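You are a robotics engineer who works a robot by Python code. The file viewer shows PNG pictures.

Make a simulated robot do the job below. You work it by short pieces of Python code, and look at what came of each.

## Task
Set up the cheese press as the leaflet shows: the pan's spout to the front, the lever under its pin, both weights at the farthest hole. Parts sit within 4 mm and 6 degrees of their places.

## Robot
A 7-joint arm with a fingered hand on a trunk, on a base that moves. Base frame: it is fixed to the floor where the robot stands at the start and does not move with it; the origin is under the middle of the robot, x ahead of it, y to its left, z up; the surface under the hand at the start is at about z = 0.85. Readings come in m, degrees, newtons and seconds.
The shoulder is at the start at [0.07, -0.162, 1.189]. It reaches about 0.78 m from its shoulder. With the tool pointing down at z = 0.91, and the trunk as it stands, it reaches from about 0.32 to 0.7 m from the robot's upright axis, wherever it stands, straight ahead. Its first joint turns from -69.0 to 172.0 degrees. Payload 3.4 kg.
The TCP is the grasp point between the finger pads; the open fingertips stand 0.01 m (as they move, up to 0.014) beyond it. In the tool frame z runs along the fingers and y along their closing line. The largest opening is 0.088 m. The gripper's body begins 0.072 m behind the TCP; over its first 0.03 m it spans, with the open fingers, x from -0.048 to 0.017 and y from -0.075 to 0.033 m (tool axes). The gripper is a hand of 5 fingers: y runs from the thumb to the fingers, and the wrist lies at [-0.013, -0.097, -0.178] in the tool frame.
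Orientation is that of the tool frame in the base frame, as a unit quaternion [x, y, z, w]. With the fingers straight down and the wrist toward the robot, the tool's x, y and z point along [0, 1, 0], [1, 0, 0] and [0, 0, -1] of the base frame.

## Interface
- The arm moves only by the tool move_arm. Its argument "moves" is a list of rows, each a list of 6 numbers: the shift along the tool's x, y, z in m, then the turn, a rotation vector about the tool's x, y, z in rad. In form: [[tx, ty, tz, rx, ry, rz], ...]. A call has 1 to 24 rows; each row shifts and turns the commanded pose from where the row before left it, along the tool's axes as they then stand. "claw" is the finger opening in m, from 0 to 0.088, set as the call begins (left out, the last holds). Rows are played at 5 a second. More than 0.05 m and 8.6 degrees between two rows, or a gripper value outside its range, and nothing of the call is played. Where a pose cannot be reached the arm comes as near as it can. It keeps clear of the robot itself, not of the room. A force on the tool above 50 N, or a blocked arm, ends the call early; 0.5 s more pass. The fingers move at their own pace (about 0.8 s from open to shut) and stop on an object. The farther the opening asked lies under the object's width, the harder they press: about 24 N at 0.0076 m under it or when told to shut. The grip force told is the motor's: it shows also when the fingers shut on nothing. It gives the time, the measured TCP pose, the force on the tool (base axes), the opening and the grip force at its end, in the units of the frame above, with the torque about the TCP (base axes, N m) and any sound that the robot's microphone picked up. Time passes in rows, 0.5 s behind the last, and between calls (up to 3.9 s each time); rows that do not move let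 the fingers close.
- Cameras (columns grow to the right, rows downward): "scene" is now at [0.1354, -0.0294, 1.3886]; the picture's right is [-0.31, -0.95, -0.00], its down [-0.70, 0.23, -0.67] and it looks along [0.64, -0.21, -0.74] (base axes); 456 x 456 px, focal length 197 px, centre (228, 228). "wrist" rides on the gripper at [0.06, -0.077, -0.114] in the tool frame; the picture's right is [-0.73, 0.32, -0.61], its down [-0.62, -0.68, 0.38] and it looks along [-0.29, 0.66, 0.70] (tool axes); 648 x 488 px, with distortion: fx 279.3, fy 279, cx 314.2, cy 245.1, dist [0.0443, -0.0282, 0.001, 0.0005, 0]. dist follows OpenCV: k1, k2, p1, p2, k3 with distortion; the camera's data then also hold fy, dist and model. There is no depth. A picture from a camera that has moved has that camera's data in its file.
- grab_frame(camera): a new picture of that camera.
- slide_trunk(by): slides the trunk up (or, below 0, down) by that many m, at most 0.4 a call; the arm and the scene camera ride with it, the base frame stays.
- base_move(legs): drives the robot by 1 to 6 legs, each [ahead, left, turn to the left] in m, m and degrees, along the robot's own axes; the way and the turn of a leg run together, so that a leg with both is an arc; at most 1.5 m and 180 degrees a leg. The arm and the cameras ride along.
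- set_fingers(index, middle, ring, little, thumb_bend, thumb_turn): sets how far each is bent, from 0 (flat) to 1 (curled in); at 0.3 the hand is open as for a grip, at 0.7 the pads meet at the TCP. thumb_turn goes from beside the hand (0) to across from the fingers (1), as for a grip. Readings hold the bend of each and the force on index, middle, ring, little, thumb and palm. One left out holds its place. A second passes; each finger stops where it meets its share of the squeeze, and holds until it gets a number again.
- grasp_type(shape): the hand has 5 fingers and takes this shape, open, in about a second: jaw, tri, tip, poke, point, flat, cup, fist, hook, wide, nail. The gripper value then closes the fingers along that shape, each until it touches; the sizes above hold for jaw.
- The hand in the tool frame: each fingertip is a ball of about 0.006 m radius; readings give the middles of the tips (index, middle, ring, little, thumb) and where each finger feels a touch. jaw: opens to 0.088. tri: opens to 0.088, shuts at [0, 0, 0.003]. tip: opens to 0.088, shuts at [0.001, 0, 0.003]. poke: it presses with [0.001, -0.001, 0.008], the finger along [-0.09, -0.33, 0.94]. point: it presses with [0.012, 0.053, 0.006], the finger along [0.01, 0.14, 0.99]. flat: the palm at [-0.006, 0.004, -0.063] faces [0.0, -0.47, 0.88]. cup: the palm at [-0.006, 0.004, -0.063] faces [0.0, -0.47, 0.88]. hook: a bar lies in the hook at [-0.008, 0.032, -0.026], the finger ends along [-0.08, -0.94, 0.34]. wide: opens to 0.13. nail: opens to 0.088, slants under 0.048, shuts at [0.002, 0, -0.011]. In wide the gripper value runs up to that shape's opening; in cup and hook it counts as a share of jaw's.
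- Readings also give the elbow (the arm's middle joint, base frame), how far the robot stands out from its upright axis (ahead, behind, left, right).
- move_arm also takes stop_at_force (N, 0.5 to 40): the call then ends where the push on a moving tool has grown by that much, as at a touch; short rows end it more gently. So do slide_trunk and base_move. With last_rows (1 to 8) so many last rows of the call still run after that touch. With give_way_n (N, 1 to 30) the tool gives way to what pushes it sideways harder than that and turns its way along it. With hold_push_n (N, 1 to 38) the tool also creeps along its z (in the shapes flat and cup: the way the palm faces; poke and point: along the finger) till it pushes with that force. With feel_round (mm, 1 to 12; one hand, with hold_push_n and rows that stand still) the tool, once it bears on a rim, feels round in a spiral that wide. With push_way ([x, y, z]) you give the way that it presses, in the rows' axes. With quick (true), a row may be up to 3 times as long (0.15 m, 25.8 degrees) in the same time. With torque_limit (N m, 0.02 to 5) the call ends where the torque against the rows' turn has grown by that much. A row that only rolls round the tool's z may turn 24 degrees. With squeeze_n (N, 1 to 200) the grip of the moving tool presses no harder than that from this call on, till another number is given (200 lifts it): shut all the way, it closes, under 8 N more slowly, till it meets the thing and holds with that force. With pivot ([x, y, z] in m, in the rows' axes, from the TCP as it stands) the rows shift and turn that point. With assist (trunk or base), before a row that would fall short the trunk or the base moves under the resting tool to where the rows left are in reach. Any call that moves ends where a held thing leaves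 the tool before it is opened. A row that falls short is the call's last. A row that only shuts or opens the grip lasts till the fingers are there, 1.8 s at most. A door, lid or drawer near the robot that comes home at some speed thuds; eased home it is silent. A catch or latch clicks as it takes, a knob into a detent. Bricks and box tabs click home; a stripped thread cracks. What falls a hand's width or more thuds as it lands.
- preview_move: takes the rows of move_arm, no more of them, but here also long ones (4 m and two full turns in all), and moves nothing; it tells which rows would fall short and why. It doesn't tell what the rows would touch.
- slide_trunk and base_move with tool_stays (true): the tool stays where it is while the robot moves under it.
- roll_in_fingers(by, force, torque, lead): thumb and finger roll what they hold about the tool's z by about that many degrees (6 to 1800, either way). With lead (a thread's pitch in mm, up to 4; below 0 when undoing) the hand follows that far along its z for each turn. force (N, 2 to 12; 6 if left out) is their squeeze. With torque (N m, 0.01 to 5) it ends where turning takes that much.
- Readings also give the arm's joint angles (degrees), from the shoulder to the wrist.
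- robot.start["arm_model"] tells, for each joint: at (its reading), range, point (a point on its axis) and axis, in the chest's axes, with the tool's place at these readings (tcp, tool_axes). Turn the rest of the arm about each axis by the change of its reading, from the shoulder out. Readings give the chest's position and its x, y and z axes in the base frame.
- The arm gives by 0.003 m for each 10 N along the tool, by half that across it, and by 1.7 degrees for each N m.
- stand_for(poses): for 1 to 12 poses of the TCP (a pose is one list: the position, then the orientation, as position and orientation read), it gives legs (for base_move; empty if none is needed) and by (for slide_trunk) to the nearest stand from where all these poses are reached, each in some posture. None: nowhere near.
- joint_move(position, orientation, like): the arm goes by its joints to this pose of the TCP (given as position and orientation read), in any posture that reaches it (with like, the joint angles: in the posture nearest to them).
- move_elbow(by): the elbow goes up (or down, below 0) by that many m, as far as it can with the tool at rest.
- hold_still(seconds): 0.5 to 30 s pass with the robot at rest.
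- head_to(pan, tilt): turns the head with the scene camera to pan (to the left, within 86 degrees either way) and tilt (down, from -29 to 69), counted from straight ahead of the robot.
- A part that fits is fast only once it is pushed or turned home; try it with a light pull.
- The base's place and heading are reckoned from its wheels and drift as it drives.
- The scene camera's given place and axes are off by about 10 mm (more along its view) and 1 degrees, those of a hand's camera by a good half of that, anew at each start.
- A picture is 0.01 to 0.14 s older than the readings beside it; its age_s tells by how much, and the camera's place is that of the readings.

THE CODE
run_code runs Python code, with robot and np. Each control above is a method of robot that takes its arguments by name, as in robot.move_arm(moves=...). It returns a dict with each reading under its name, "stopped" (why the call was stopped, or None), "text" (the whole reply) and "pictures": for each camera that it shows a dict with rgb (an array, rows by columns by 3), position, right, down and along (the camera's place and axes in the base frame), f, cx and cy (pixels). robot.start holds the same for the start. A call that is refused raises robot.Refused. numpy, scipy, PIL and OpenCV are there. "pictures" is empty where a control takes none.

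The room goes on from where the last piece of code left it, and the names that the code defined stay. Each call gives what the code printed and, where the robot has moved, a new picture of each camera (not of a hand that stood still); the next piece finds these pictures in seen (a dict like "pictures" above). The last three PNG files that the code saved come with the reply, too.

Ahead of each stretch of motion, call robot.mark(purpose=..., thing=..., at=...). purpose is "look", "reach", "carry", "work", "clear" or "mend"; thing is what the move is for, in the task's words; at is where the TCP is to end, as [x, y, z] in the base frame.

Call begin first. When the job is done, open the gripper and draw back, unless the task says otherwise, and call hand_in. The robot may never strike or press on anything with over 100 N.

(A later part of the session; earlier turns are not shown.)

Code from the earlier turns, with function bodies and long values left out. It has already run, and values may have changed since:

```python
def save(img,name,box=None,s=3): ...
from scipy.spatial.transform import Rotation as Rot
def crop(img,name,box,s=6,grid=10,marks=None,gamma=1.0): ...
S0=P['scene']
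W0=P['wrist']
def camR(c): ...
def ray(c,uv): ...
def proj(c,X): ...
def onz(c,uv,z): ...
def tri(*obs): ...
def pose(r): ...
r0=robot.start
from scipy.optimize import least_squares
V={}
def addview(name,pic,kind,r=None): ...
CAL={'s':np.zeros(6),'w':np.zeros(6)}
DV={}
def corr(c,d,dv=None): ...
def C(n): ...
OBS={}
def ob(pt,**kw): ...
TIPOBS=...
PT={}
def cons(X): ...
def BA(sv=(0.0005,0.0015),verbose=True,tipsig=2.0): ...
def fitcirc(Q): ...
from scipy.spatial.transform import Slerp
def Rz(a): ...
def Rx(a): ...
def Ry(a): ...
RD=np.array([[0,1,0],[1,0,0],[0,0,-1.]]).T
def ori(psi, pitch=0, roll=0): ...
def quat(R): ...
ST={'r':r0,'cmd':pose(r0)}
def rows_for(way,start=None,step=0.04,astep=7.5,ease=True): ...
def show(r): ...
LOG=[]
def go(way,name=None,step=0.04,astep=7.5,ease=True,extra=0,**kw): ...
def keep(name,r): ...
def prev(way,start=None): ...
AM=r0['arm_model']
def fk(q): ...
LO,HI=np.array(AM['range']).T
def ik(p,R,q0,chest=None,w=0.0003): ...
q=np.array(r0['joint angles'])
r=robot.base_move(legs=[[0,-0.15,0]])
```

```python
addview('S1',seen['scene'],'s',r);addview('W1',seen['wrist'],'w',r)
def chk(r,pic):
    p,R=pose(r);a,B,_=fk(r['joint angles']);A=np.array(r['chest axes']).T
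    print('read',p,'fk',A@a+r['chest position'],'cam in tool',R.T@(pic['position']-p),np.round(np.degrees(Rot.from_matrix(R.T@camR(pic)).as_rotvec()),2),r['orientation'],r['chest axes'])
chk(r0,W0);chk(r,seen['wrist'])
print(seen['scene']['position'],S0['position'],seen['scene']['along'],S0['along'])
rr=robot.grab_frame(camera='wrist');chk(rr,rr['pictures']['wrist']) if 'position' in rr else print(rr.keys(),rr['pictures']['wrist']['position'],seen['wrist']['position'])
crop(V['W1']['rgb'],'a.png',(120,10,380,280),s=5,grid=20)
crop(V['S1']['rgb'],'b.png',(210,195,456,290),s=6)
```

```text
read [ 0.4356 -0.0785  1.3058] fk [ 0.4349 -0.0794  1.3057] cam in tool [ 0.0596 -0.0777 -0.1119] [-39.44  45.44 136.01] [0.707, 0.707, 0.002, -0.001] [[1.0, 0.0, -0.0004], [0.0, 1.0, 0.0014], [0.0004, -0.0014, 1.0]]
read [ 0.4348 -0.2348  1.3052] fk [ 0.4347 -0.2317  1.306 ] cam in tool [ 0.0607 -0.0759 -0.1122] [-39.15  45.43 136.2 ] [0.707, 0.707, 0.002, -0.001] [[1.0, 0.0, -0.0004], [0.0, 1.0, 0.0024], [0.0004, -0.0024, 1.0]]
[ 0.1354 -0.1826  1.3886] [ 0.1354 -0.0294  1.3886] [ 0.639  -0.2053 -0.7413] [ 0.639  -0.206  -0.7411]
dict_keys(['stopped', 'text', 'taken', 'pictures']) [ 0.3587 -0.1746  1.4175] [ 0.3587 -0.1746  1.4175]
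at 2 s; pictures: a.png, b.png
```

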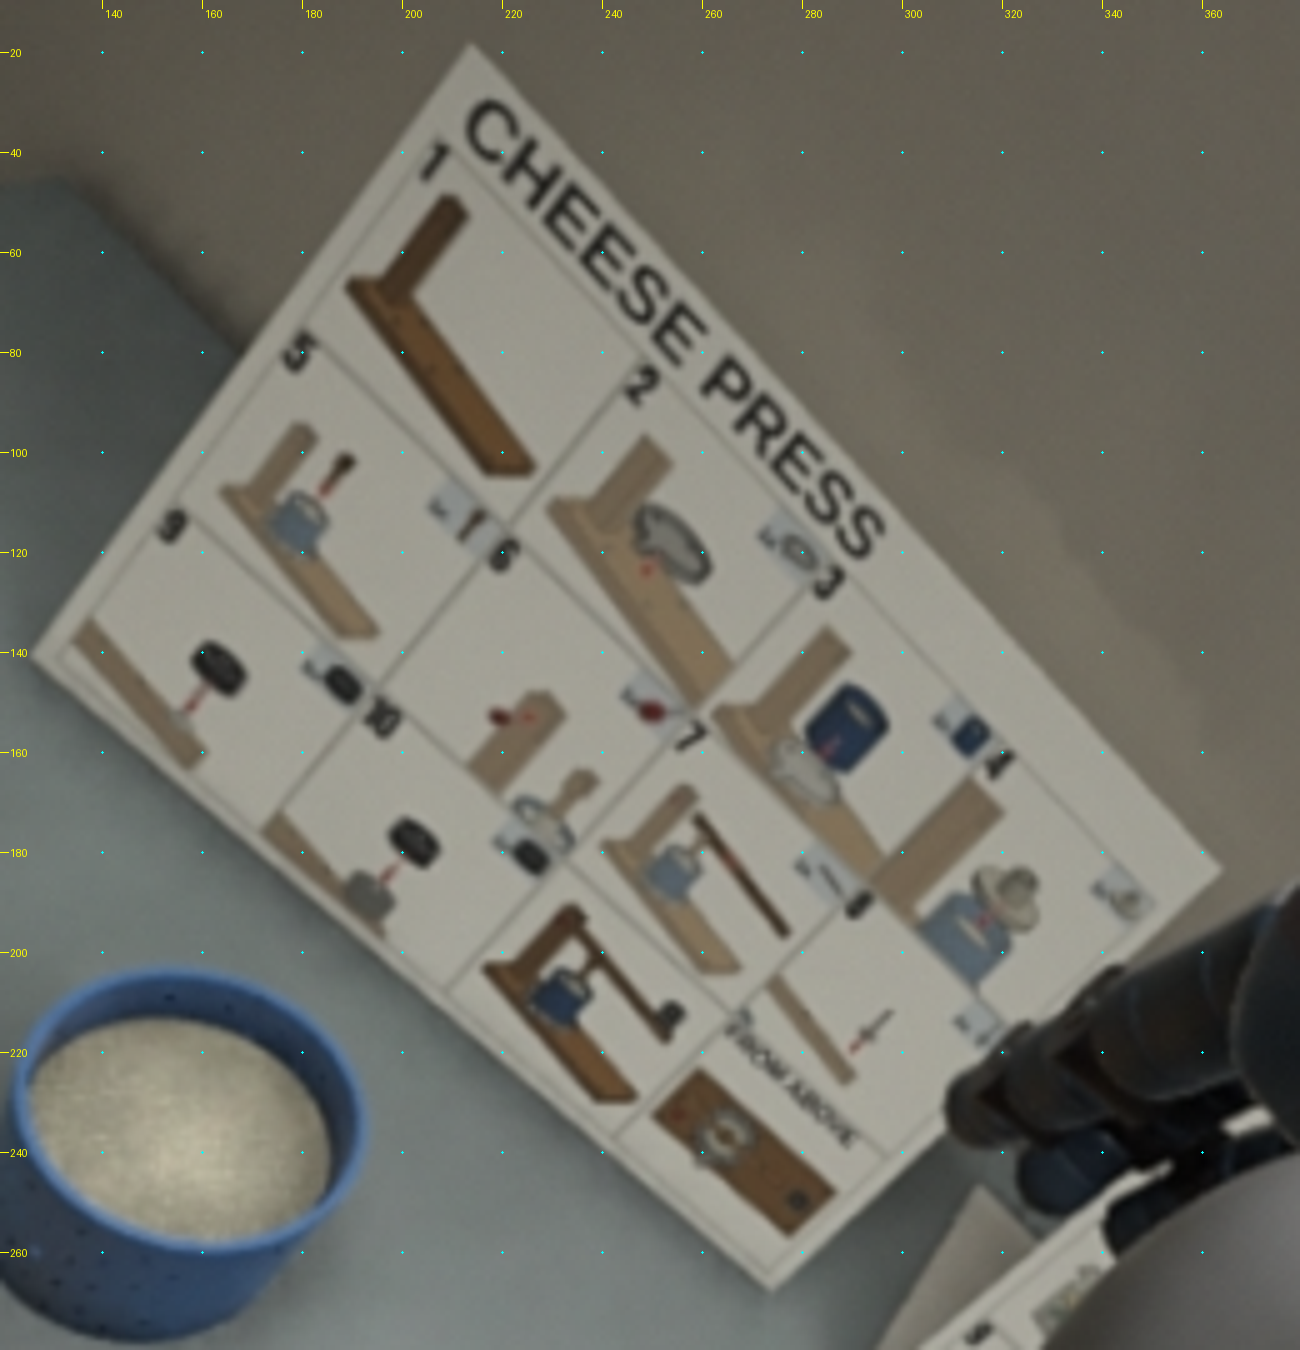

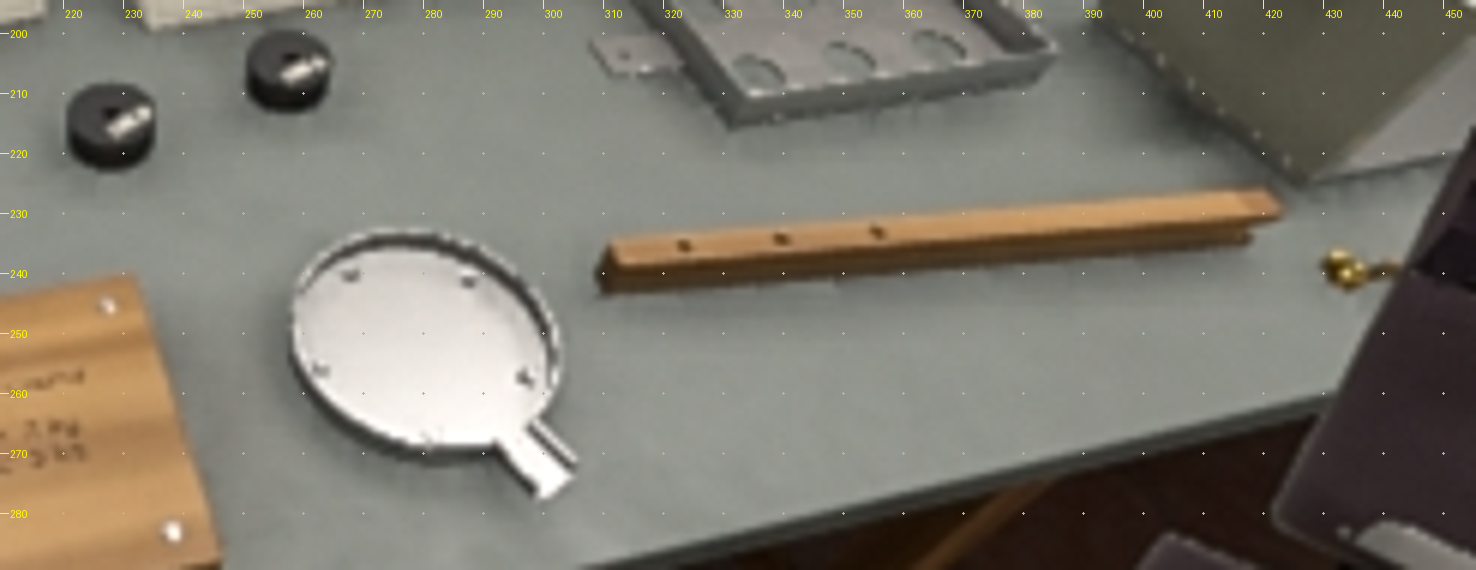

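```python
ST['cmd']=(np.array([0.4347,-0.2325,1.3057]),ori(0))
r=go([([0.425,-0.37,1.15],ori(42,5))],'2')
r=go([([0.42,-0.50,1.0],ori(83,10))],'3')
chk(LOG[-2],V['W2']);chk(LOG[-1],V['W3'])
save(V['W2']['rgb'],'a.png',s=2)
```

```text
t 4.3 p [ 0.4251 -0.3711  1.1494] err mm [ 0.1 -1.1 -0.6] deg [ 0.3 -0.2  0.1] F [0.7, -0.5, -0.1] T [0.01, 0.02, 0.02] w 0.0875 g 0.0 ff [0.0, 0.1, 0.0, 0.1, 0.0, 0.1] stopped None
   q [135.3, 76.0, -113.6, 119.9, 108.0, -60.4, 2.0] elbow [0.1441, -0.6038, 1.2511] chest [0.0004, -0.1544, 1.1901]
   > joints allow a turn about the tool's z of: [110.0, -60.0]
t 6.1 p [ 0.4187 -0.4989  0.9995] err mm [-1.3  1.1 -0.5] deg [ 0.5  0.  -0.1] F [-0.1, -0.6, -0.3] T [0.03, 0.03, -0.04] w 0.0875 g 0.0 ff [0.0, 0.0, 0.1, 0.0, 0.0, 0.0] stopped None
   q [107.2, 78.1, -118.8, 83.1, 143.5, -74.5, -91.2] elbow [0.1591, -0.612, 1.2062] chest [0.0009, -0.1548, 1.1929]
   > joints allow a turn about the tool's z of: [130.0, -10.0]
Traceback (most recent call last):
  File "code11", line 5, in <module>
    chk(LOG[-2],V['W2']);chk(LOG[-1],V['W3'])
                ~^^^^^^
KeyError: 'W2'
at 6 s; pictures: scene, wrist
```

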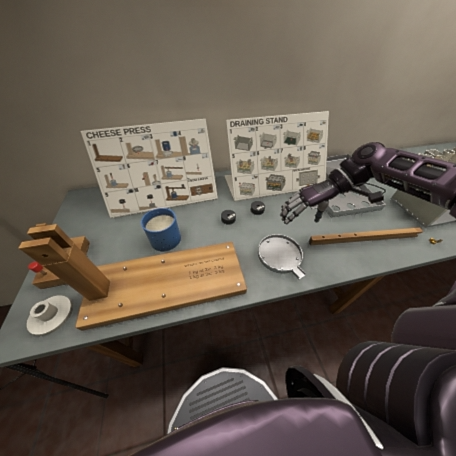

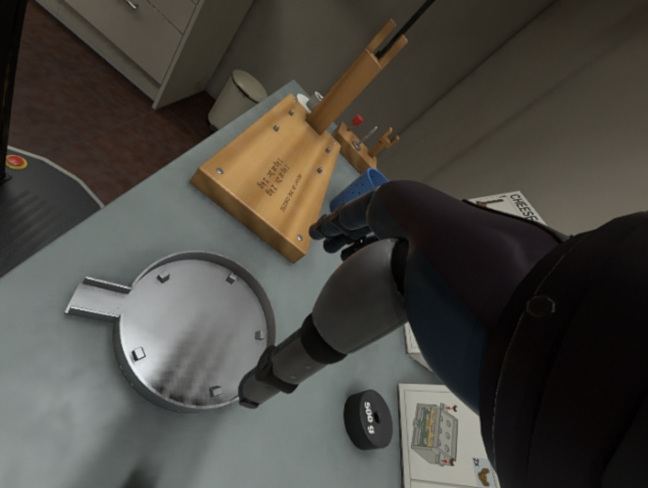

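```python
STAND=[1]
def keep(name,r=None,cams=('wrist','scene'),n=3):
    r=ST['r'] if r is None else r
    for k in cams:
        ps=[robot.grab_frame(camera=k)['pictures'][k] for _ in range(n)]
        pic=dict(ps[-1]);pic['rgb']=np.mean([x['rgb'] for x in ps],0).round().astype(np.uint8)
        nm=k[0].upper()+name;addview(nm,pic,k[0],r);V[nm]['stand']=STAND[0];V[nm]['cmd']=ST['cmd']
keep('3')
for k in V: V[k]['stand']=0 if k[1:]=='0' else 1
print(ST['r']['time']);chk(ST['r'],V['W3'])
crop(V['W3']['rgb'],'a.png',(180,10,420,270),s=5,grid=10,gamma=0.8)
crop(V['W3']['rgb'],'b.png',(55,240,290,425),s=6,grid=10,gamma=0.8)
crop(V['W1']['rgb'],'c.png',(0,220,340,488),s=4.5,grid=10)
```

```text
6.1
read [ 0.4187 -0.4989  0.9995] fk [ 0.4193 -0.4962  0.9985] cam in tool [ 0.059  -0.0769 -0.1108] [-39.38  45.57 136.19] [0.062, 0.994, 0.091, 0.005] [[1.0, 0.0, -0.0005], [0.0, 1.0, 0.0026], [0.0005, -0.0026, 1.0]]
at 6 s; pictures: a.png, b.png, c.png
```

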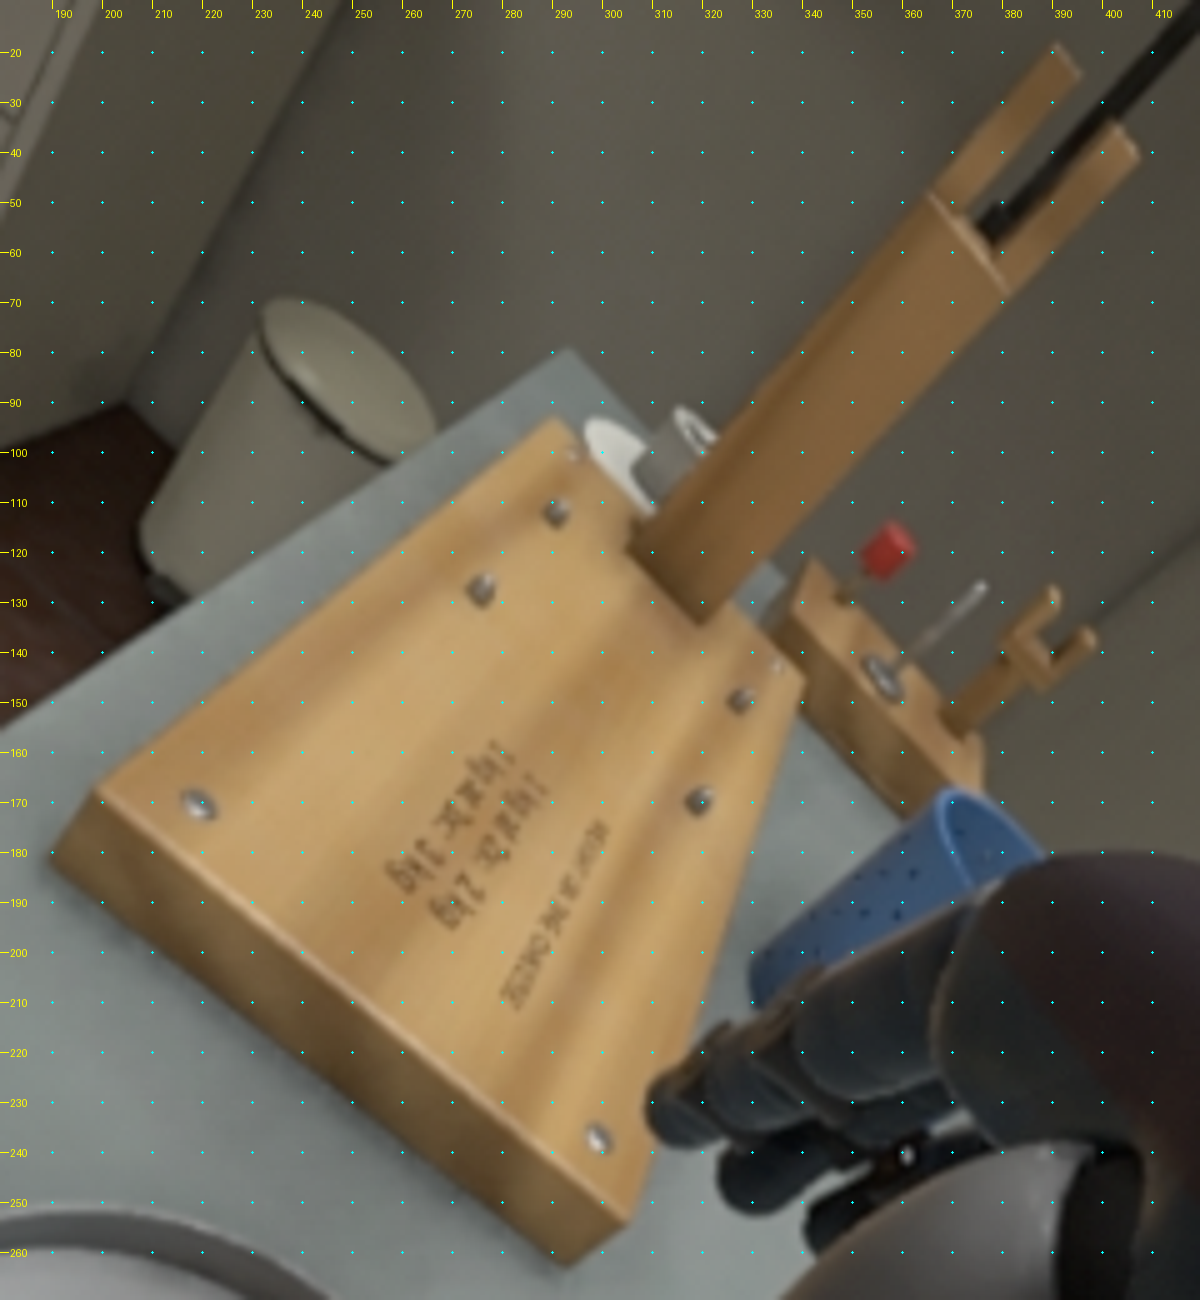

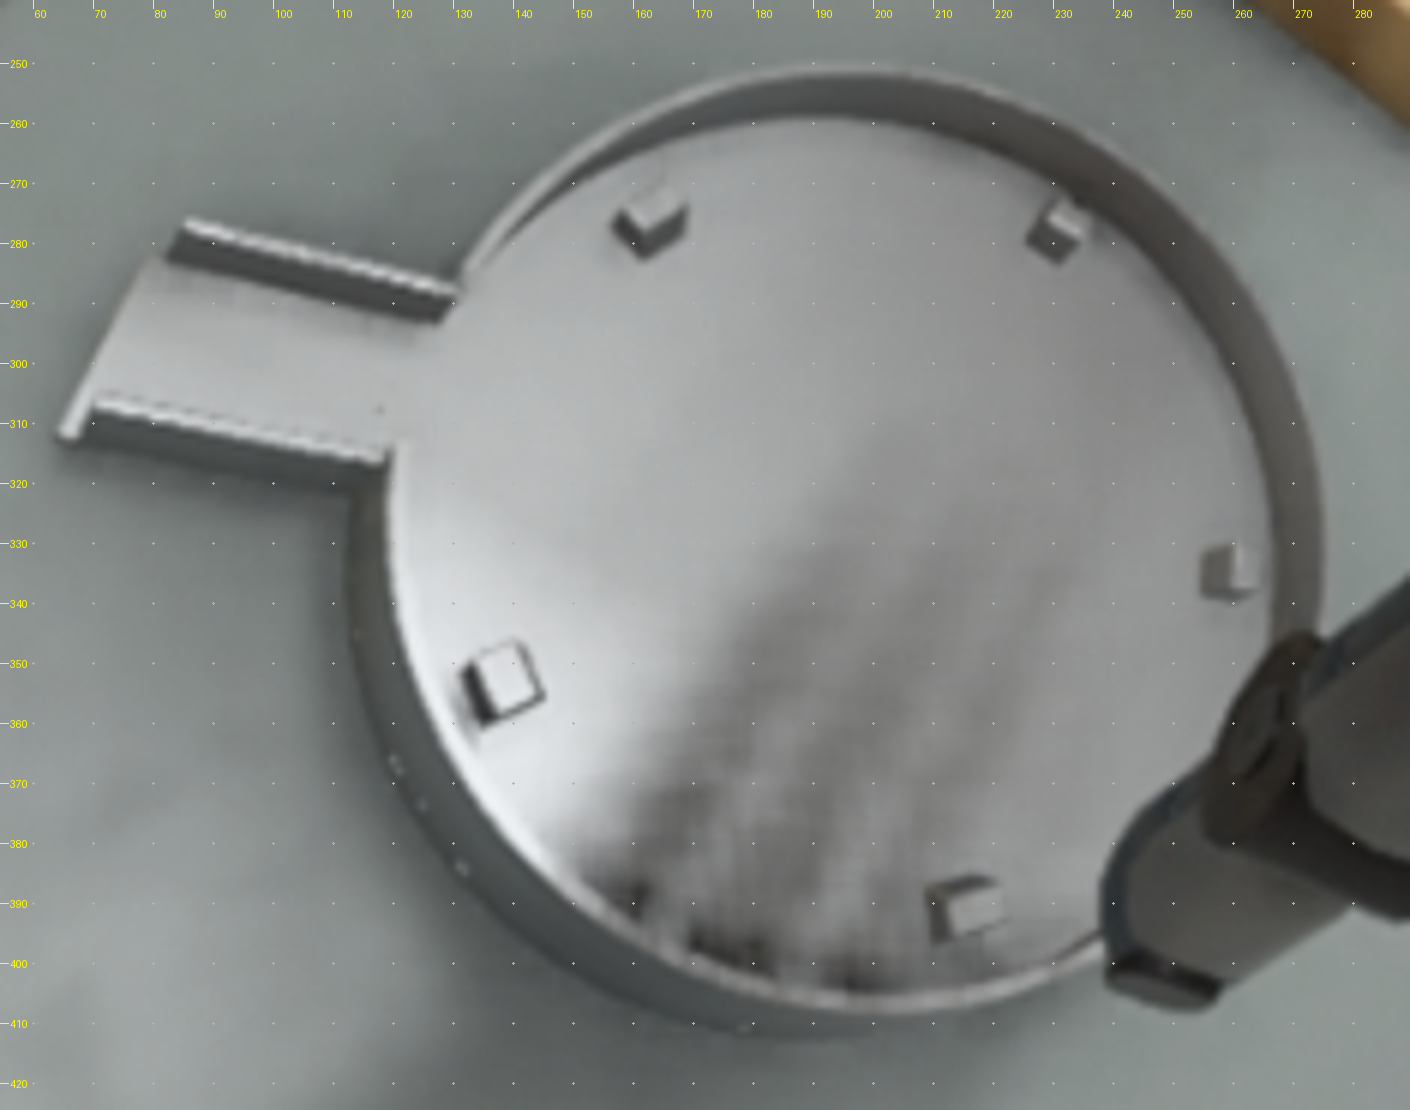

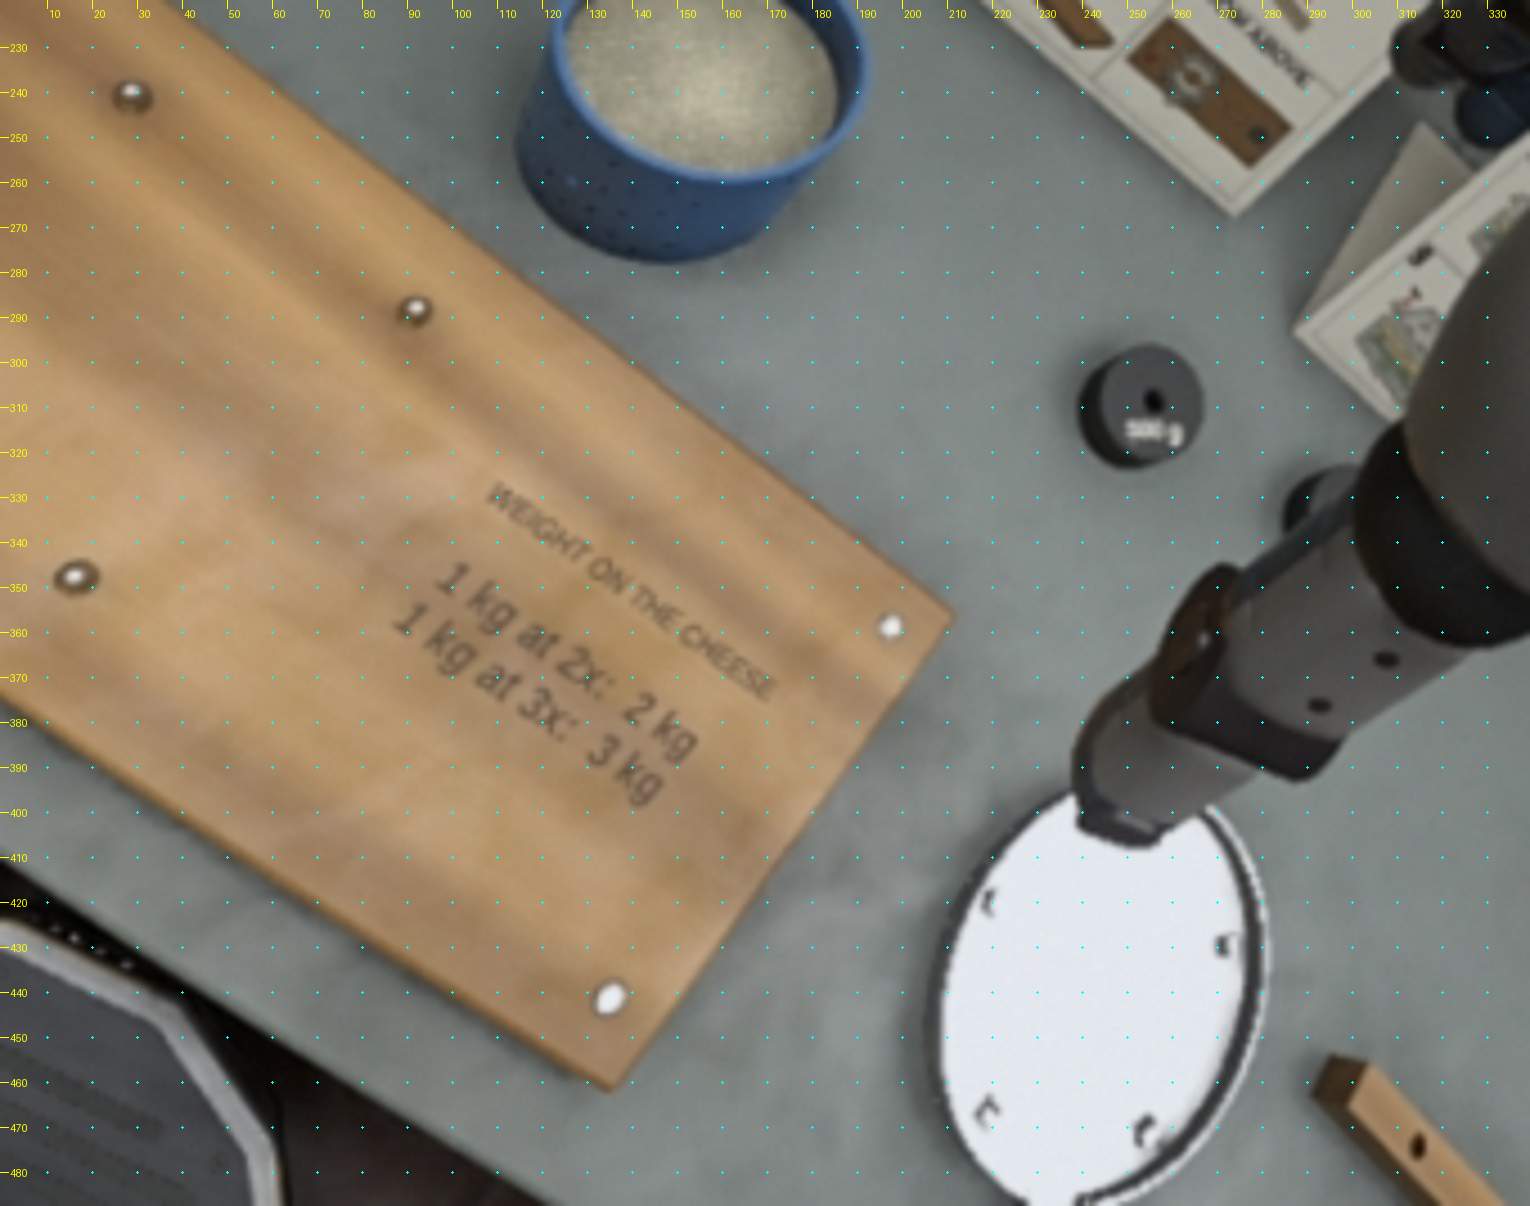

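```python
crop(V['S1']['rgb'],'a.png',(10,210,140,340),s=9,grid=10)
crop(V['S1']['rgb'],'b.png',(110,195,260,320),s=8,grid=10)
crop(V['S3']['rgb'],'c.png',(245,135,400,290),s=8,grid=10,gamma=0.7,marks=proj(C('S3'),V['S3']['tips']@V['S3']['tcp'][1].T+V['S3']['tcp'][0]))
```

```text
at 6 s; pictures: a.png, b.png, c.png
```

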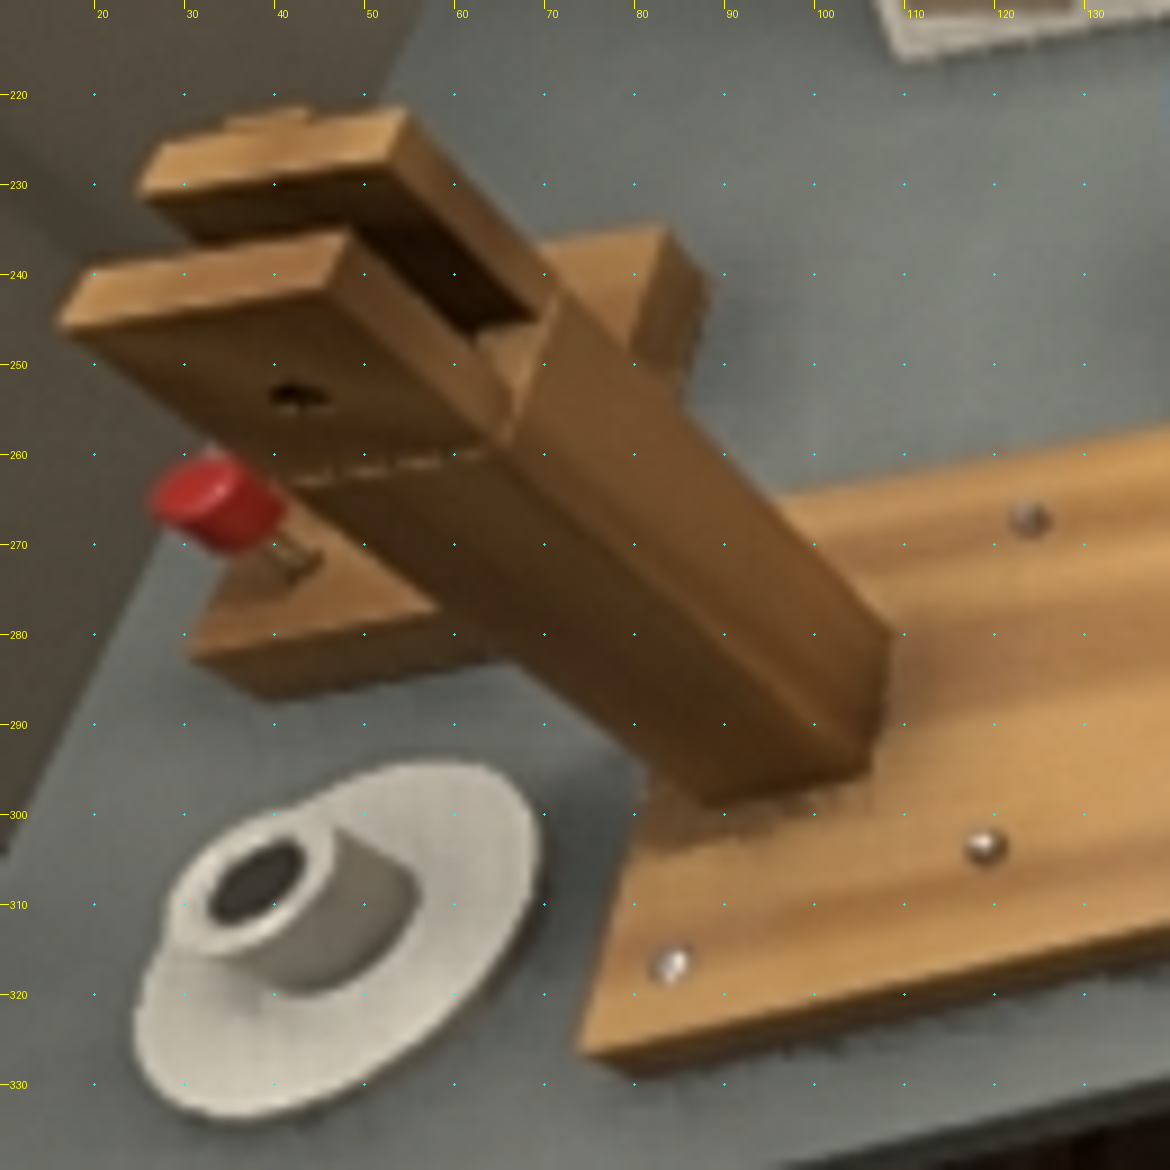

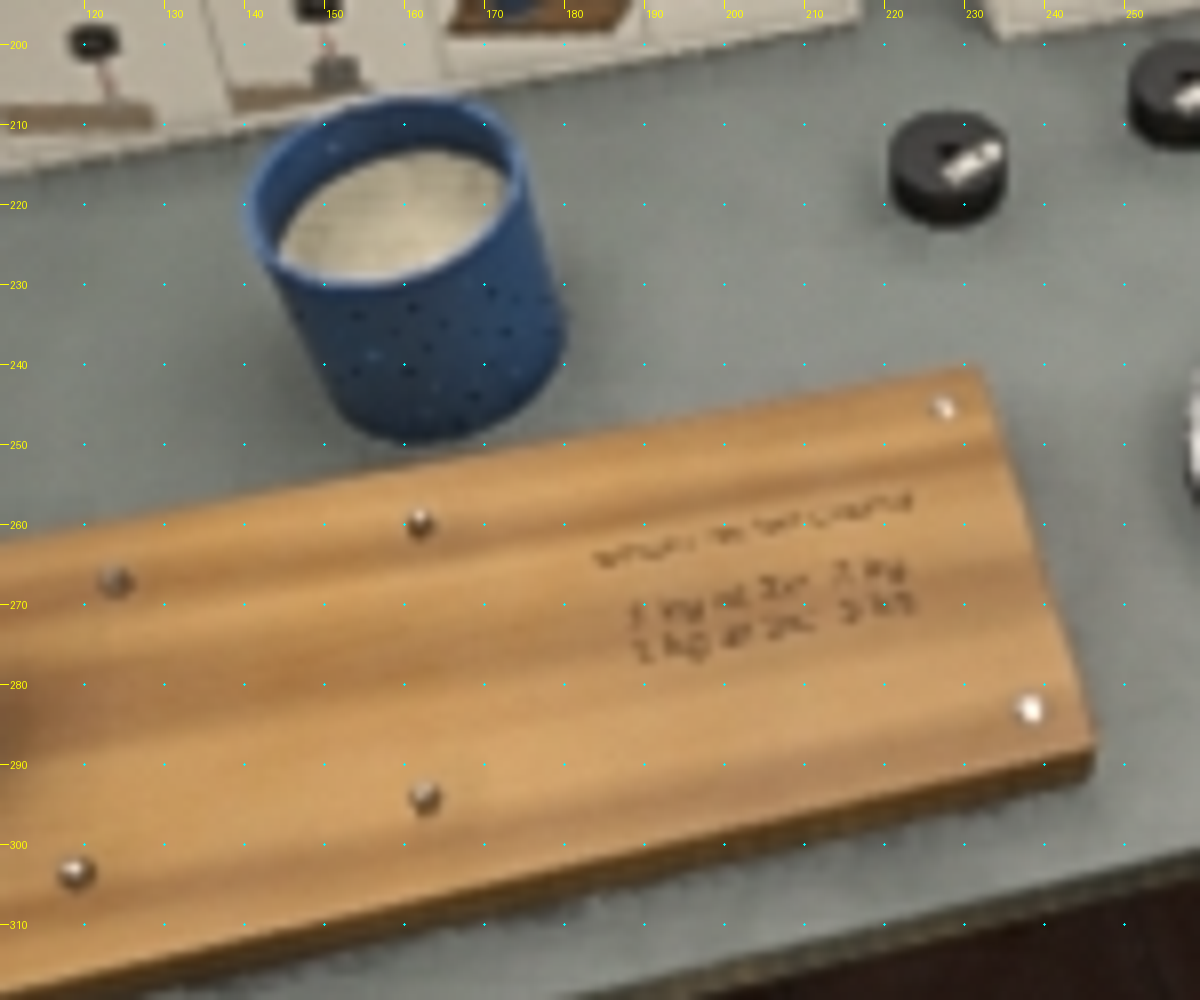

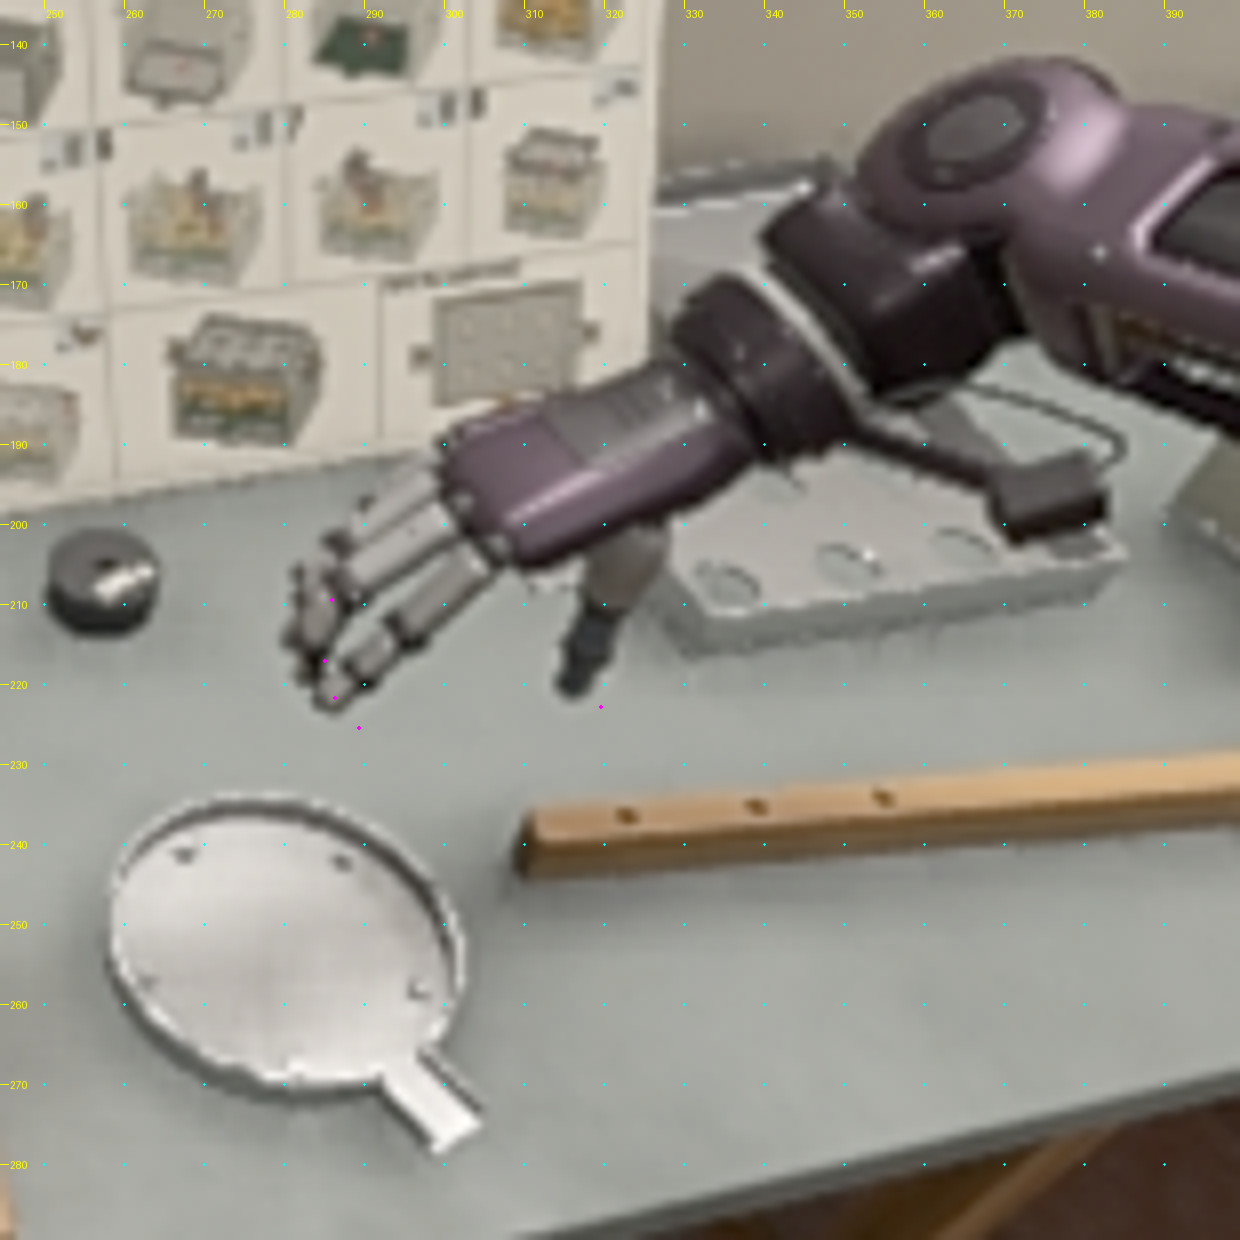

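```python
def obs(view,**kw):
    for k,uv in kw.items(): OBS.setdefault(k,{})[view]=np.array(uv,float)
obs('W3',bFR=(198.5,167.3),bFRb=(189.3,181.5),bBR=(305.5,254),bBRb=(293,263.5),bFL=(290.5,92.7),bBL=(340.7,145.3),scrFR=(219.2,170.6),scrBR=(299.2,237.3),scrFL=(294,100.5),sFR=(276,127.7),sFL=(291,112),sBL=(327.8,149.7),sBR=(319.5,170),postFR=(391,17.8),postBR=(407.8,41),postbotFR=(304.5,119.7),postbotBR=(319.5,135),pegtop=(375.8,126.8),pintop=(360.3,116.8),tableFL=(293.2,78.7),pn1=(262,334.5),pn2=(217,390.5),pn3=(139,352.5),pn4=(163,274.5),pn5=(232.5,275.7),postFRi=(396,24.3),postBRi=(402.7,34.3),folltop=(319,95.5))
obs('W1',sBL=(28.8,241),sBR=(91.7,288.7),sFR=(16.3,348),scrBR=(197.5,358.8),scrFR=(135.2,441.5),bBR=(212.3,356.3),bFR=(136,461),w1=(255.8,308.5),h1=(314.7,474.3),pn2=(272.5,429.5),pn3=(254.7,470.5),pn4=(219.5,466.5),pn5=(220,420),lfTL=(213.7,17.8),lfBL=(125.3,140.7))
obs('S1',postFL=(15.7,245.7),postFR=(45.3,241.7),postBR=(54.3,221.5),postBL=(27.7,225.7),hole=(42.7,253.5),postbotFR=(106.3,295.3),postbotBR=(108.7,280),sBL=(123.8,267.3),sFL=(119,303.6),scrFL=(84.3,316.7),bFL=(73.7,326.3),pintop=(31.3,264),folltop=(38,307.7),lfBL=(109.7,216.5),sBR=(162,260),sFR=(162.6,294.2),scrFR=(238.3,283.1),scrBR=(227.5,245.5),bBR=(232.2,240.2),bFR=(246.7,287.8),w1=(228,213.3),w2=(257.8,204),h1=(323.5,235.4),h2=(339.7,234.3),h3=(355.8,233.2),pn1=(268,240),pn2=(287.8,241),pn3=(297.2,257.3),bFRb=(245.7,292.3),postFRi=(48.3,235),postBRi=(52,228))
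obs('S0',scrFL=(148.5,297.3),scrBR=(270.5,233.7),bFL=(140.3,305.5),bFR=(295,271.5),bBR=(274,229.3),w1=(265.2,204.7),h1=(360,224.8),h2=(375,223.8),h3=(390,222.7),folltop=(106,288.3),tableFL=(57.5,341),pn3=(337,245),postFRi=(137.8,215.5),postBRi=(138.3,209))
obs('W0',postFRi=(66.5,263),postBRi=(89,249))
obs('S3',w2=(257.7,205.3),h1=(323,236.5),h2=(339,235.3),h3=(355,234.3),pn1=(267.8,241),pn2=(287.5,242),pn3=(297,258.3))
TIPOBS+= [('S3',4,(316,219.7)),('S3',0,(285.9,221.7))]
SD={0:np.zeros(3),1:np.zeros(3)}   # stand drift: world = T(stand frame)
SC={0:np.array([0,0,0.]),1:np.array([0,-0.15,0])}
def s2w(s,sd=None):
    d=SD[s] if sd is None else sd;Rr=Rz(np.degrees(d[2]));return Rr,SC[s]-Rr@SC[s]+np.r_[d[:2],0]
def corr2(c,cal,dv,sd):
    o=corr(c,cal,dv);Rr,t=s2w(c['stand'],sd)
    o['position']=Rr@o['position']+t
    for k in('right','down','along'):o[k]=Rr@o[k]
    return o
def C(n): return corr2(V[n],CAL[V[n]['kind']],DV.get(n),SD[V[n]['stand']])
def cons(X):
    o=[]
    def same(names,ax,s):
        v=np.array([X[n][ax] for n in names if n in X]); o.extend((v-v.mean())/s)
    same(['postFL','postFR','postBR','postBL','postFRi','postBRi'],2,0.0003)
    same(['sBL','sBR','sFL','sFR'],2,0.0003)
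    same(['bFL','bFR','bBR','postbotFR','postbotBR'],2,0.0003)
    same(['scrFL','scrFR','scrBR'],2,0.0003)
    same(['h1','h2','h3'],2,0.0003);same(['w1','w2'],2,0.0003);same(['pn1','pn2','pn3','pn4','pn5'],2,0.0003)
    same(['bFRb','tableFL'],2,0.0005)
    for a,b in(('postFR','postbotFR'),('postBR','postbotBR'),('bFR','bFRb')):
        same([a,b],0,0.0003);same([a,b],1,0.0003)
    u=X['bFL']-X['bFR'];u=u/np.linalg.norm(u);n=np.array([u[1],-u[0],0])
    for a,b in(('bFR','bBR'),('scrFR','scrBR'),('sFL','sBL'),('sFR','sBR'),('postFR','postBR'),('postFL','postBL'),('postFR','postFRi'),('postFR','postBRi')): o.append((X[a]-X[b])@u/0.0003)
    for a,b in(('scrFR','scrFL'),('sFL','sFR'),('sBL','sBR'),('postFR','postFL'),('postBR','postBL'),('postFR','hole')): o.append((X[a]-X[b])@n/0.0003)
    mid=(X['scrFR']+X['scrBR'])/2
    for a,b in(('sFL','sBL'),('postFR','postBR'),('postFRi','postBRi'),('bFR','bBR')): o.append(((X[a]+X[b])/2-mid)@n/0.0003)
    o.append(((X['postFL']+X['postFR'])/2-X['hole'])@u/0.0003)
    o.append(((X['sFL']-X['sFR'])@u-(X['sBL']-X['sFL'])@n)/0.0003)
    return o
EXTRA=[]
def BA(sv=(0.001,0.002),verbose=True,tipsig=2.0,pts=True):
    names=[k for k in OBS if len(OBS[k])>=2]
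    views=sorted({v for k in names for v in OBS[k]}|{t[0] for t in TIPOBS})
    sts=[s for s in SD if s!=1]
    X0=np.array([PT[k] if k in PT else tri(*[(C(v),uv) for v,uv in OBS[k].items()])[0] for k in names])
    x0=np.r_[CAL['s'],CAL['w'],np.concatenate([DV.get(v,np.zeros(6)) for v in views]),np.concatenate([SD[s] for s in sts]),X0.ravel()]
    nv=len(views);i1=12+6*nv;i2=i1+3*len(sts)
    byv={v:([i for i,k in enumerate(names) if v in OBS[k]],np.array([OBS[k][v] for k in names if v in OBS[k]])) for v in views}
    cache={}
    def f(x,rep=False):
        cal={'s':x[:6],'w':x[6:12]};dv=x[12:i1].reshape(-1,6);X=x[i2:].reshape(-1,3)
        sd=dict(zip(sts,x[i1:i2].reshape(-1,3)));sd[1]=np.zeros(3)
        res=[x[:3]/0.008,x[3:6]/0.012,x[6:9]/0.005,x[9:12]/0.008,(dv[:,:3]/sv[0]).ravel(),(dv[:,3:]/sv[1]).ravel()]
        for s in sts: res.append(sd[s]/(np.array([0.003,0.003,0.005]) if s==0 else np.array([0.02,0.02,0.03])))
        cs={}
        for i,v in enumerate(views):
            key=(v,cal[V[v]['kind']].tobytes(),dv[i].tobytes(),sd[V[v]['stand']].tobytes())
            if key not in cache: cache[key]=corr2(V[v],cal[V[v]['kind']],dv[i],sd[V[v]['stand']])
            cs[v]=cache[key]
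        for v in views:
            ii,uv=byv[v]
            if len(ii):
                e=np.atleast_2d(proj(cs[v],X[ii]))-uv; res.append(e.ravel()/0.5)
                if rep: print(v,len(ii),'rms',round(float(np.sqrt((e**2).mean())),2),'dv',np.round(dv[views.index(v)]*1000,1),[(names[i],np.round(q,1).tolist()) for i,q in zip(ii,e) if np.abs(q).max()>1.2][:8])
        for v,i,uv in TIPOBS:
            if V[v]['kind']=='w':
                e=proj(corr(WT,cal['w']),V[v]['tips'][i])-uv
            else:
                p,R=V[v]['tcp'];Rr,t=s2w(V[v]['stand'],sd[V[v]['stand']]); e=proj(cs[v],Rr@(R@V[v]['tips'][i]+p)+t)-uv
            res.append(e/(tipsig*(1.5 if V[v]['kind']=='w' else 0.5)))
            if rep: print('tip',v,i,np.round(e,1),end='; ')
        XX=dict(zip(names,X));res.append(cons(XX))
        for g in EXTRA: res.append(np.atleast_1d(g(XX)))
        return np.concatenate(res)
    s=least_squares(f,x0,loss='soft_l1',f_scale=2.0,x_scale=0.01,max_nfev=25)
    x=s.x;CAL['s']=x[:6];CAL['w']=x[6:12]
    for i,v in enumerate(views): DV[v]=x[12+6*i:18+6*i]
    for s_,d in zip(sts,x[i1:i2].reshape(-1,3)): SD[s_]=d
    for k,q in zip(names,x[i2:].reshape(-1,3)): PT[k]=q
    if verbose:
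        f(x,True);print();print(CAL,SD)
        cov=np.linalg.inv(s.jac.T@s.jac);sd=np.sqrt(np.diag(cov));print('sd',sd[:12])
        for i,k in enumerate(names):
            if (pts is True and not k.startswith('_')) or (isinstance(pts,(list,tuple)) and k in pts): print(k,PT[k],sd[i2+3*i:i2+3+3*i])
# wrist camera in the tool frame (nominal, as given)
def mkWT():
    global WT
    ws=[v for v in V.values() if v['kind']=='w' and 'tcp' in v]
    pos=np.mean([v['tcp'][1].T@(v['position']-v['tcp'][0]) for v in ws],0)
    Rm=Rot.from_matrix(np.array([v['tcp'][1].T@camR(v) for v in ws])).mean().as_matrix()
    WT={k:W0[k] for k in('f','fy','cx','cy','dist')};WT['position']=pos;WT['right'],WT['down'],WT['along']=Rm.T
    print(pos,Rm.T)
mkWT()
BA()
```

```text
[ 0.0597 -0.0769 -0.1116] [[-0.726   0.3238 -0.6067]
 [-0.6235 -0.6822  0.3819]
 [-0.2903  0.6555  0.6972]]
S0 32 rms 0.22 dv [ 0.1  0.3 -0.1 -0.7  0.1 -0. ] []
S1 31 rms 0.23 dv [-0.  -0.2  0.2  0.5  0.2 -0.3] []
S3 7 rms 0.1 dv [-0.2 -0.1 -0.1  0.1 -0.  -0.1] []
W0 20 rms 0.19 dv [ 0.3  0.1  0.3 -2.3  0.2  0.7] []
W1 15 rms 0.21 dv [-0.6 -0.2  1.  -0.8  0.9 -1.2] []
W3 26 rms 0.24 dv [-0.   0.2 -0.4  1.9  1.9  0.4] []
tip S0 0 [-1.1 -0.4]; tip S0 3 [ 0.1 -0.1]; tip S0 4 [-0.  -0.5]; tip W0 0 [-2.1  1. ]; tip W0 1 [-2.2  2.1]; tip W0 4 [ 2.1 -1.4]; tip S3 4 [0.6 0.5]; tip S3 0 [1.1 1.2]; 
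{'s': array([-0.0016,  0.0073, -0.0032, -0.0078,  0.0214,  0.0088]), 'w': array([ 0.0077, -0.0015, -0.006 , -0.0046,  0.0159, -0.0042])} {0: array([ 0.0004, -0.001 , -0.0008]), 1: array([0., 0., 0.])}
sd [0.0019 0.0016 0.0018 0.0026 0.0036 0.0038 0.0009 0.001  0.0013 0.003  0.0028 0.0033]
postFL [0.4346 0.0927 1.1141] [0.0024 0.0019 0.0011]
postFR [0.4299 0.0487 1.114 ] [0.0022 0.0017 0.0011]
postBR [0.4768 0.0438 1.1141] [0.0022 0.0017 0.0011]
postBL [0.4815 0.0878 1.1141] [0.0024 0.0019 0.0011]
hole [0.4321 0.0708 1.0842] [0.0023 0.0018 0.0014]
postbotFR [0.4303 0.0489 0.8809] [0.0023 0.0018 0.0016]
pegtop [0.5909 0.1643 0.9564] [0.0029 0.0025 0.0019]
pintop [0.556  0.2149 0.9342] [0.003  0.0027 0.002 ]
sBL [0.5029 0.0039 0.8848] [0.0021 0.0017 0.0017]
sBR [ 0.4917 -0.1028  0.8848] [0.0017 0.0014 0.0017]
sFL [0.3962 0.0152 0.8849] [0.0021 0.0017 0.0017]
sFR [ 0.385  -0.0916  0.8848] [0.0018 0.0014 0.0017]
scrFR [ 0.3516 -0.2904  0.8812] [0.0013 0.0011 0.0016]
w2 [ 0.6329 -0.48    0.8797] [0.0026 0.0026 0.0032]
pn1 [ 0.475  -0.4463  0.8612] [0.0012 0.0011 0.0018]
pn2 [ 0.4488 -0.5083  0.8611] [0.0012 0.0011 0.0018]
lfTL [0.9233 0.0573 1.1151] [0.0055 0.0033 0.0028]
lfBL [0.7739 0.0663 0.8552] [0.0039 0.0029 0.0041]
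bFR [ 0.3324 -0.307   0.8807] [0.0013 0.0012 0.0016]
bFRb [ 0.3324 -0.3068  0.8533] [0.0013 0.0012 0.0018]
bBR [ 0.4977 -0.3246  0.8808] [0.0012 0.0011 0.0016]
bFL [0.3772 0.1173 0.8807] [0.0026 0.0022 0.0016]
scrBR [ 0.4825 -0.3042  0.8812] [0.0012 0.0011 0.0016]
scrFL [0.3923 0.0961 0.8811] [0.0025 0.0021 0.0016]
postbotBR [0.4767 0.044  0.8809] [0.0022 0.0018 0.0016]
tableFL [0.3672 0.3151 0.8528] [0.0035 0.003  0.0019]
pn3 [ 0.3814 -0.5032  0.8611] [0.0012 0.0012 0.0018]
pn4 [ 0.3654 -0.4375  0.8611] [0.0012 0.0012 0.0018]
pn5 [ 0.423  -0.401   0.8612] [0.0012 0.0012 0.0018]
postFRi [0.4432 0.0473 1.1142] [0.0022 0.0017 0.0011]
postBRi [0.4633 0.045  1.114 ] [0.0022 0.0017 0.0011]
folltop [0.4385 0.1909 0.9031] [0.003  0.0026 0.0021]
w1 [ 0.6217 -0.3545  0.8797] [0.0023 0.0018 0.0032]
h1 [ 0.4148 -0.6146  0.8875] [0.0018 0.003  0.0033]
h2 [ 0.402  -0.6689  0.8875] [0.0025 0.0037 0.0033]
h3 [ 0.3886 -0.7231  0.8875] [0.0025 0.0041 0.0033]
at 6 s; pictures: none, as the robot has not moved
```

```python
c=C('W3')
pn=np.array([PT['pn%d'%i] for i in range(1,6)]);pc=pn.mean(0);print('pan c',pc,np.linalg.norm(pn-pc,axis=1))
ang=[np.degrees(np.arctan2(*(q-pc)[1::-1]))+72*i for i,q in enumerate(pn)];print(np.array(ang)%360)
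top=[(131.5,285),(140,274.5),(160,258),(180,251.8),(200,250.8),(220,255.5),(240,266),(260,285),(272,310),(275,335),(119.5,325),(123,347),(132,367),(146,385),(170,400),(200,406.5),(220,404.5),(236,398)]
for z in (0.862,0.864,0.866,0.868,0.87): print(z,fitcirc([onz(c,u,z) for u in top]))
bot=[(112,335),(115,355),(125,377),(140,393),(160,405.5),(185,412.3),(200,412)]
flo=[(160,264),(175,260),(195,259),(215,263),(240,277),(258,298),(266,325)]
for z in (0.852,0.854,0.856): print(z,'bot',fitcirc([onz(c,u,z) for u in bot]),np.linalg.norm([onz(c,u,z)[:2]-pc[:2] for u in bot],axis=1),np.linalg.norm([onz(c,u,z)[:2]-pc[:2] for u in flo],axis=1))
sp=[onz(c,u,0.861) for u in [(85.5,276.7),(130,287.5),(70,306.3),(118,315.7)]];print(sp,np.degrees(np.arctan2(*(sp[0]-sp[1])[1::-1])),np.degrees(np.arctan2(*(sp[2]-sp[3])[1::-1])))
PC=np.mean([PT[k] for k in('sBL','sBR','sFL','sFR')],0);u=PT['bFL']-PT['bFR'];print(PC,np.degrees(np.arctan2(u[1],u[0])))
```

```text
pan c [ 0.4187 -0.4593  0.8611] [0.0578 0.0576 0.0576 0.0576 0.0584]
[12.9948 13.4955 13.672  13.7673 13.8406]
0.862 (array([ 0.4206, -0.4547]), np.float64(0.07097528850237333), np.float64(0.0008791012575417173))
0.864 (array([ 0.42  , -0.4558]), np.float64(0.07038713287769721), np.float64(0.0008718163509189442))
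0.866 (array([ 0.4194, -0.4569]), np.float64(0.06979897725302042), np.float64(0.0008645314442966706))
0.868 (array([ 0.4188, -0.458 ]), np.float64(0.06921082162834435), np.float64(0.0008572465376734811))
0.87 (array([ 0.4182, -0.4591]), np.float64(0.0686226660036674), np.float64(0.0008499616310513464))
0.852 bot (array([ 0.4198, -0.4564]), np.float64(0.07185037767183054), np.float64(0.0002196408338188266)) [0.0694 0.0692 0.0691 0.0687 0.0688 0.0694 0.0696] [0.0701 0.0699 0.07   0.0704 0.071  0.0719 0.0704]
0.854 bot (array([ 0.4192, -0.4575]), np.float64(0.07127865888737205), np.float64(0.00021789313541281663)) [0.0698 0.0697 0.0697 0.0693 0.0693 0.0697 0.0698] [0.0695 0.069  0.0688 0.0689 0.0693 0.0702 0.0689]
0.856 bot (array([ 0.4187, -0.4585]), np.float64(0.07070694010292691), np.float64(0.00021614543700644584)) [0.0703 0.0703 0.0703 0.0699 0.0698 0.0701 0.07  ] [0.0689 0.0682 0.0677 0.0675 0.0676 0.0685 0.0674]
[array([ 0.3215, -0.4685,  0.861 ]), array([ 0.3501, -0.4613,  0.861 ]), array([ 0.3268, -0.492 ,  0.861 ]), array([ 0.3551, -0.485 ,  0.861 ])] -165.8183972421319 -166.19254189032503
[ 0.4439 -0.0438  0.8848] 83.97991044863858
at 6 s; pictures: none, as the robot has not moved
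```

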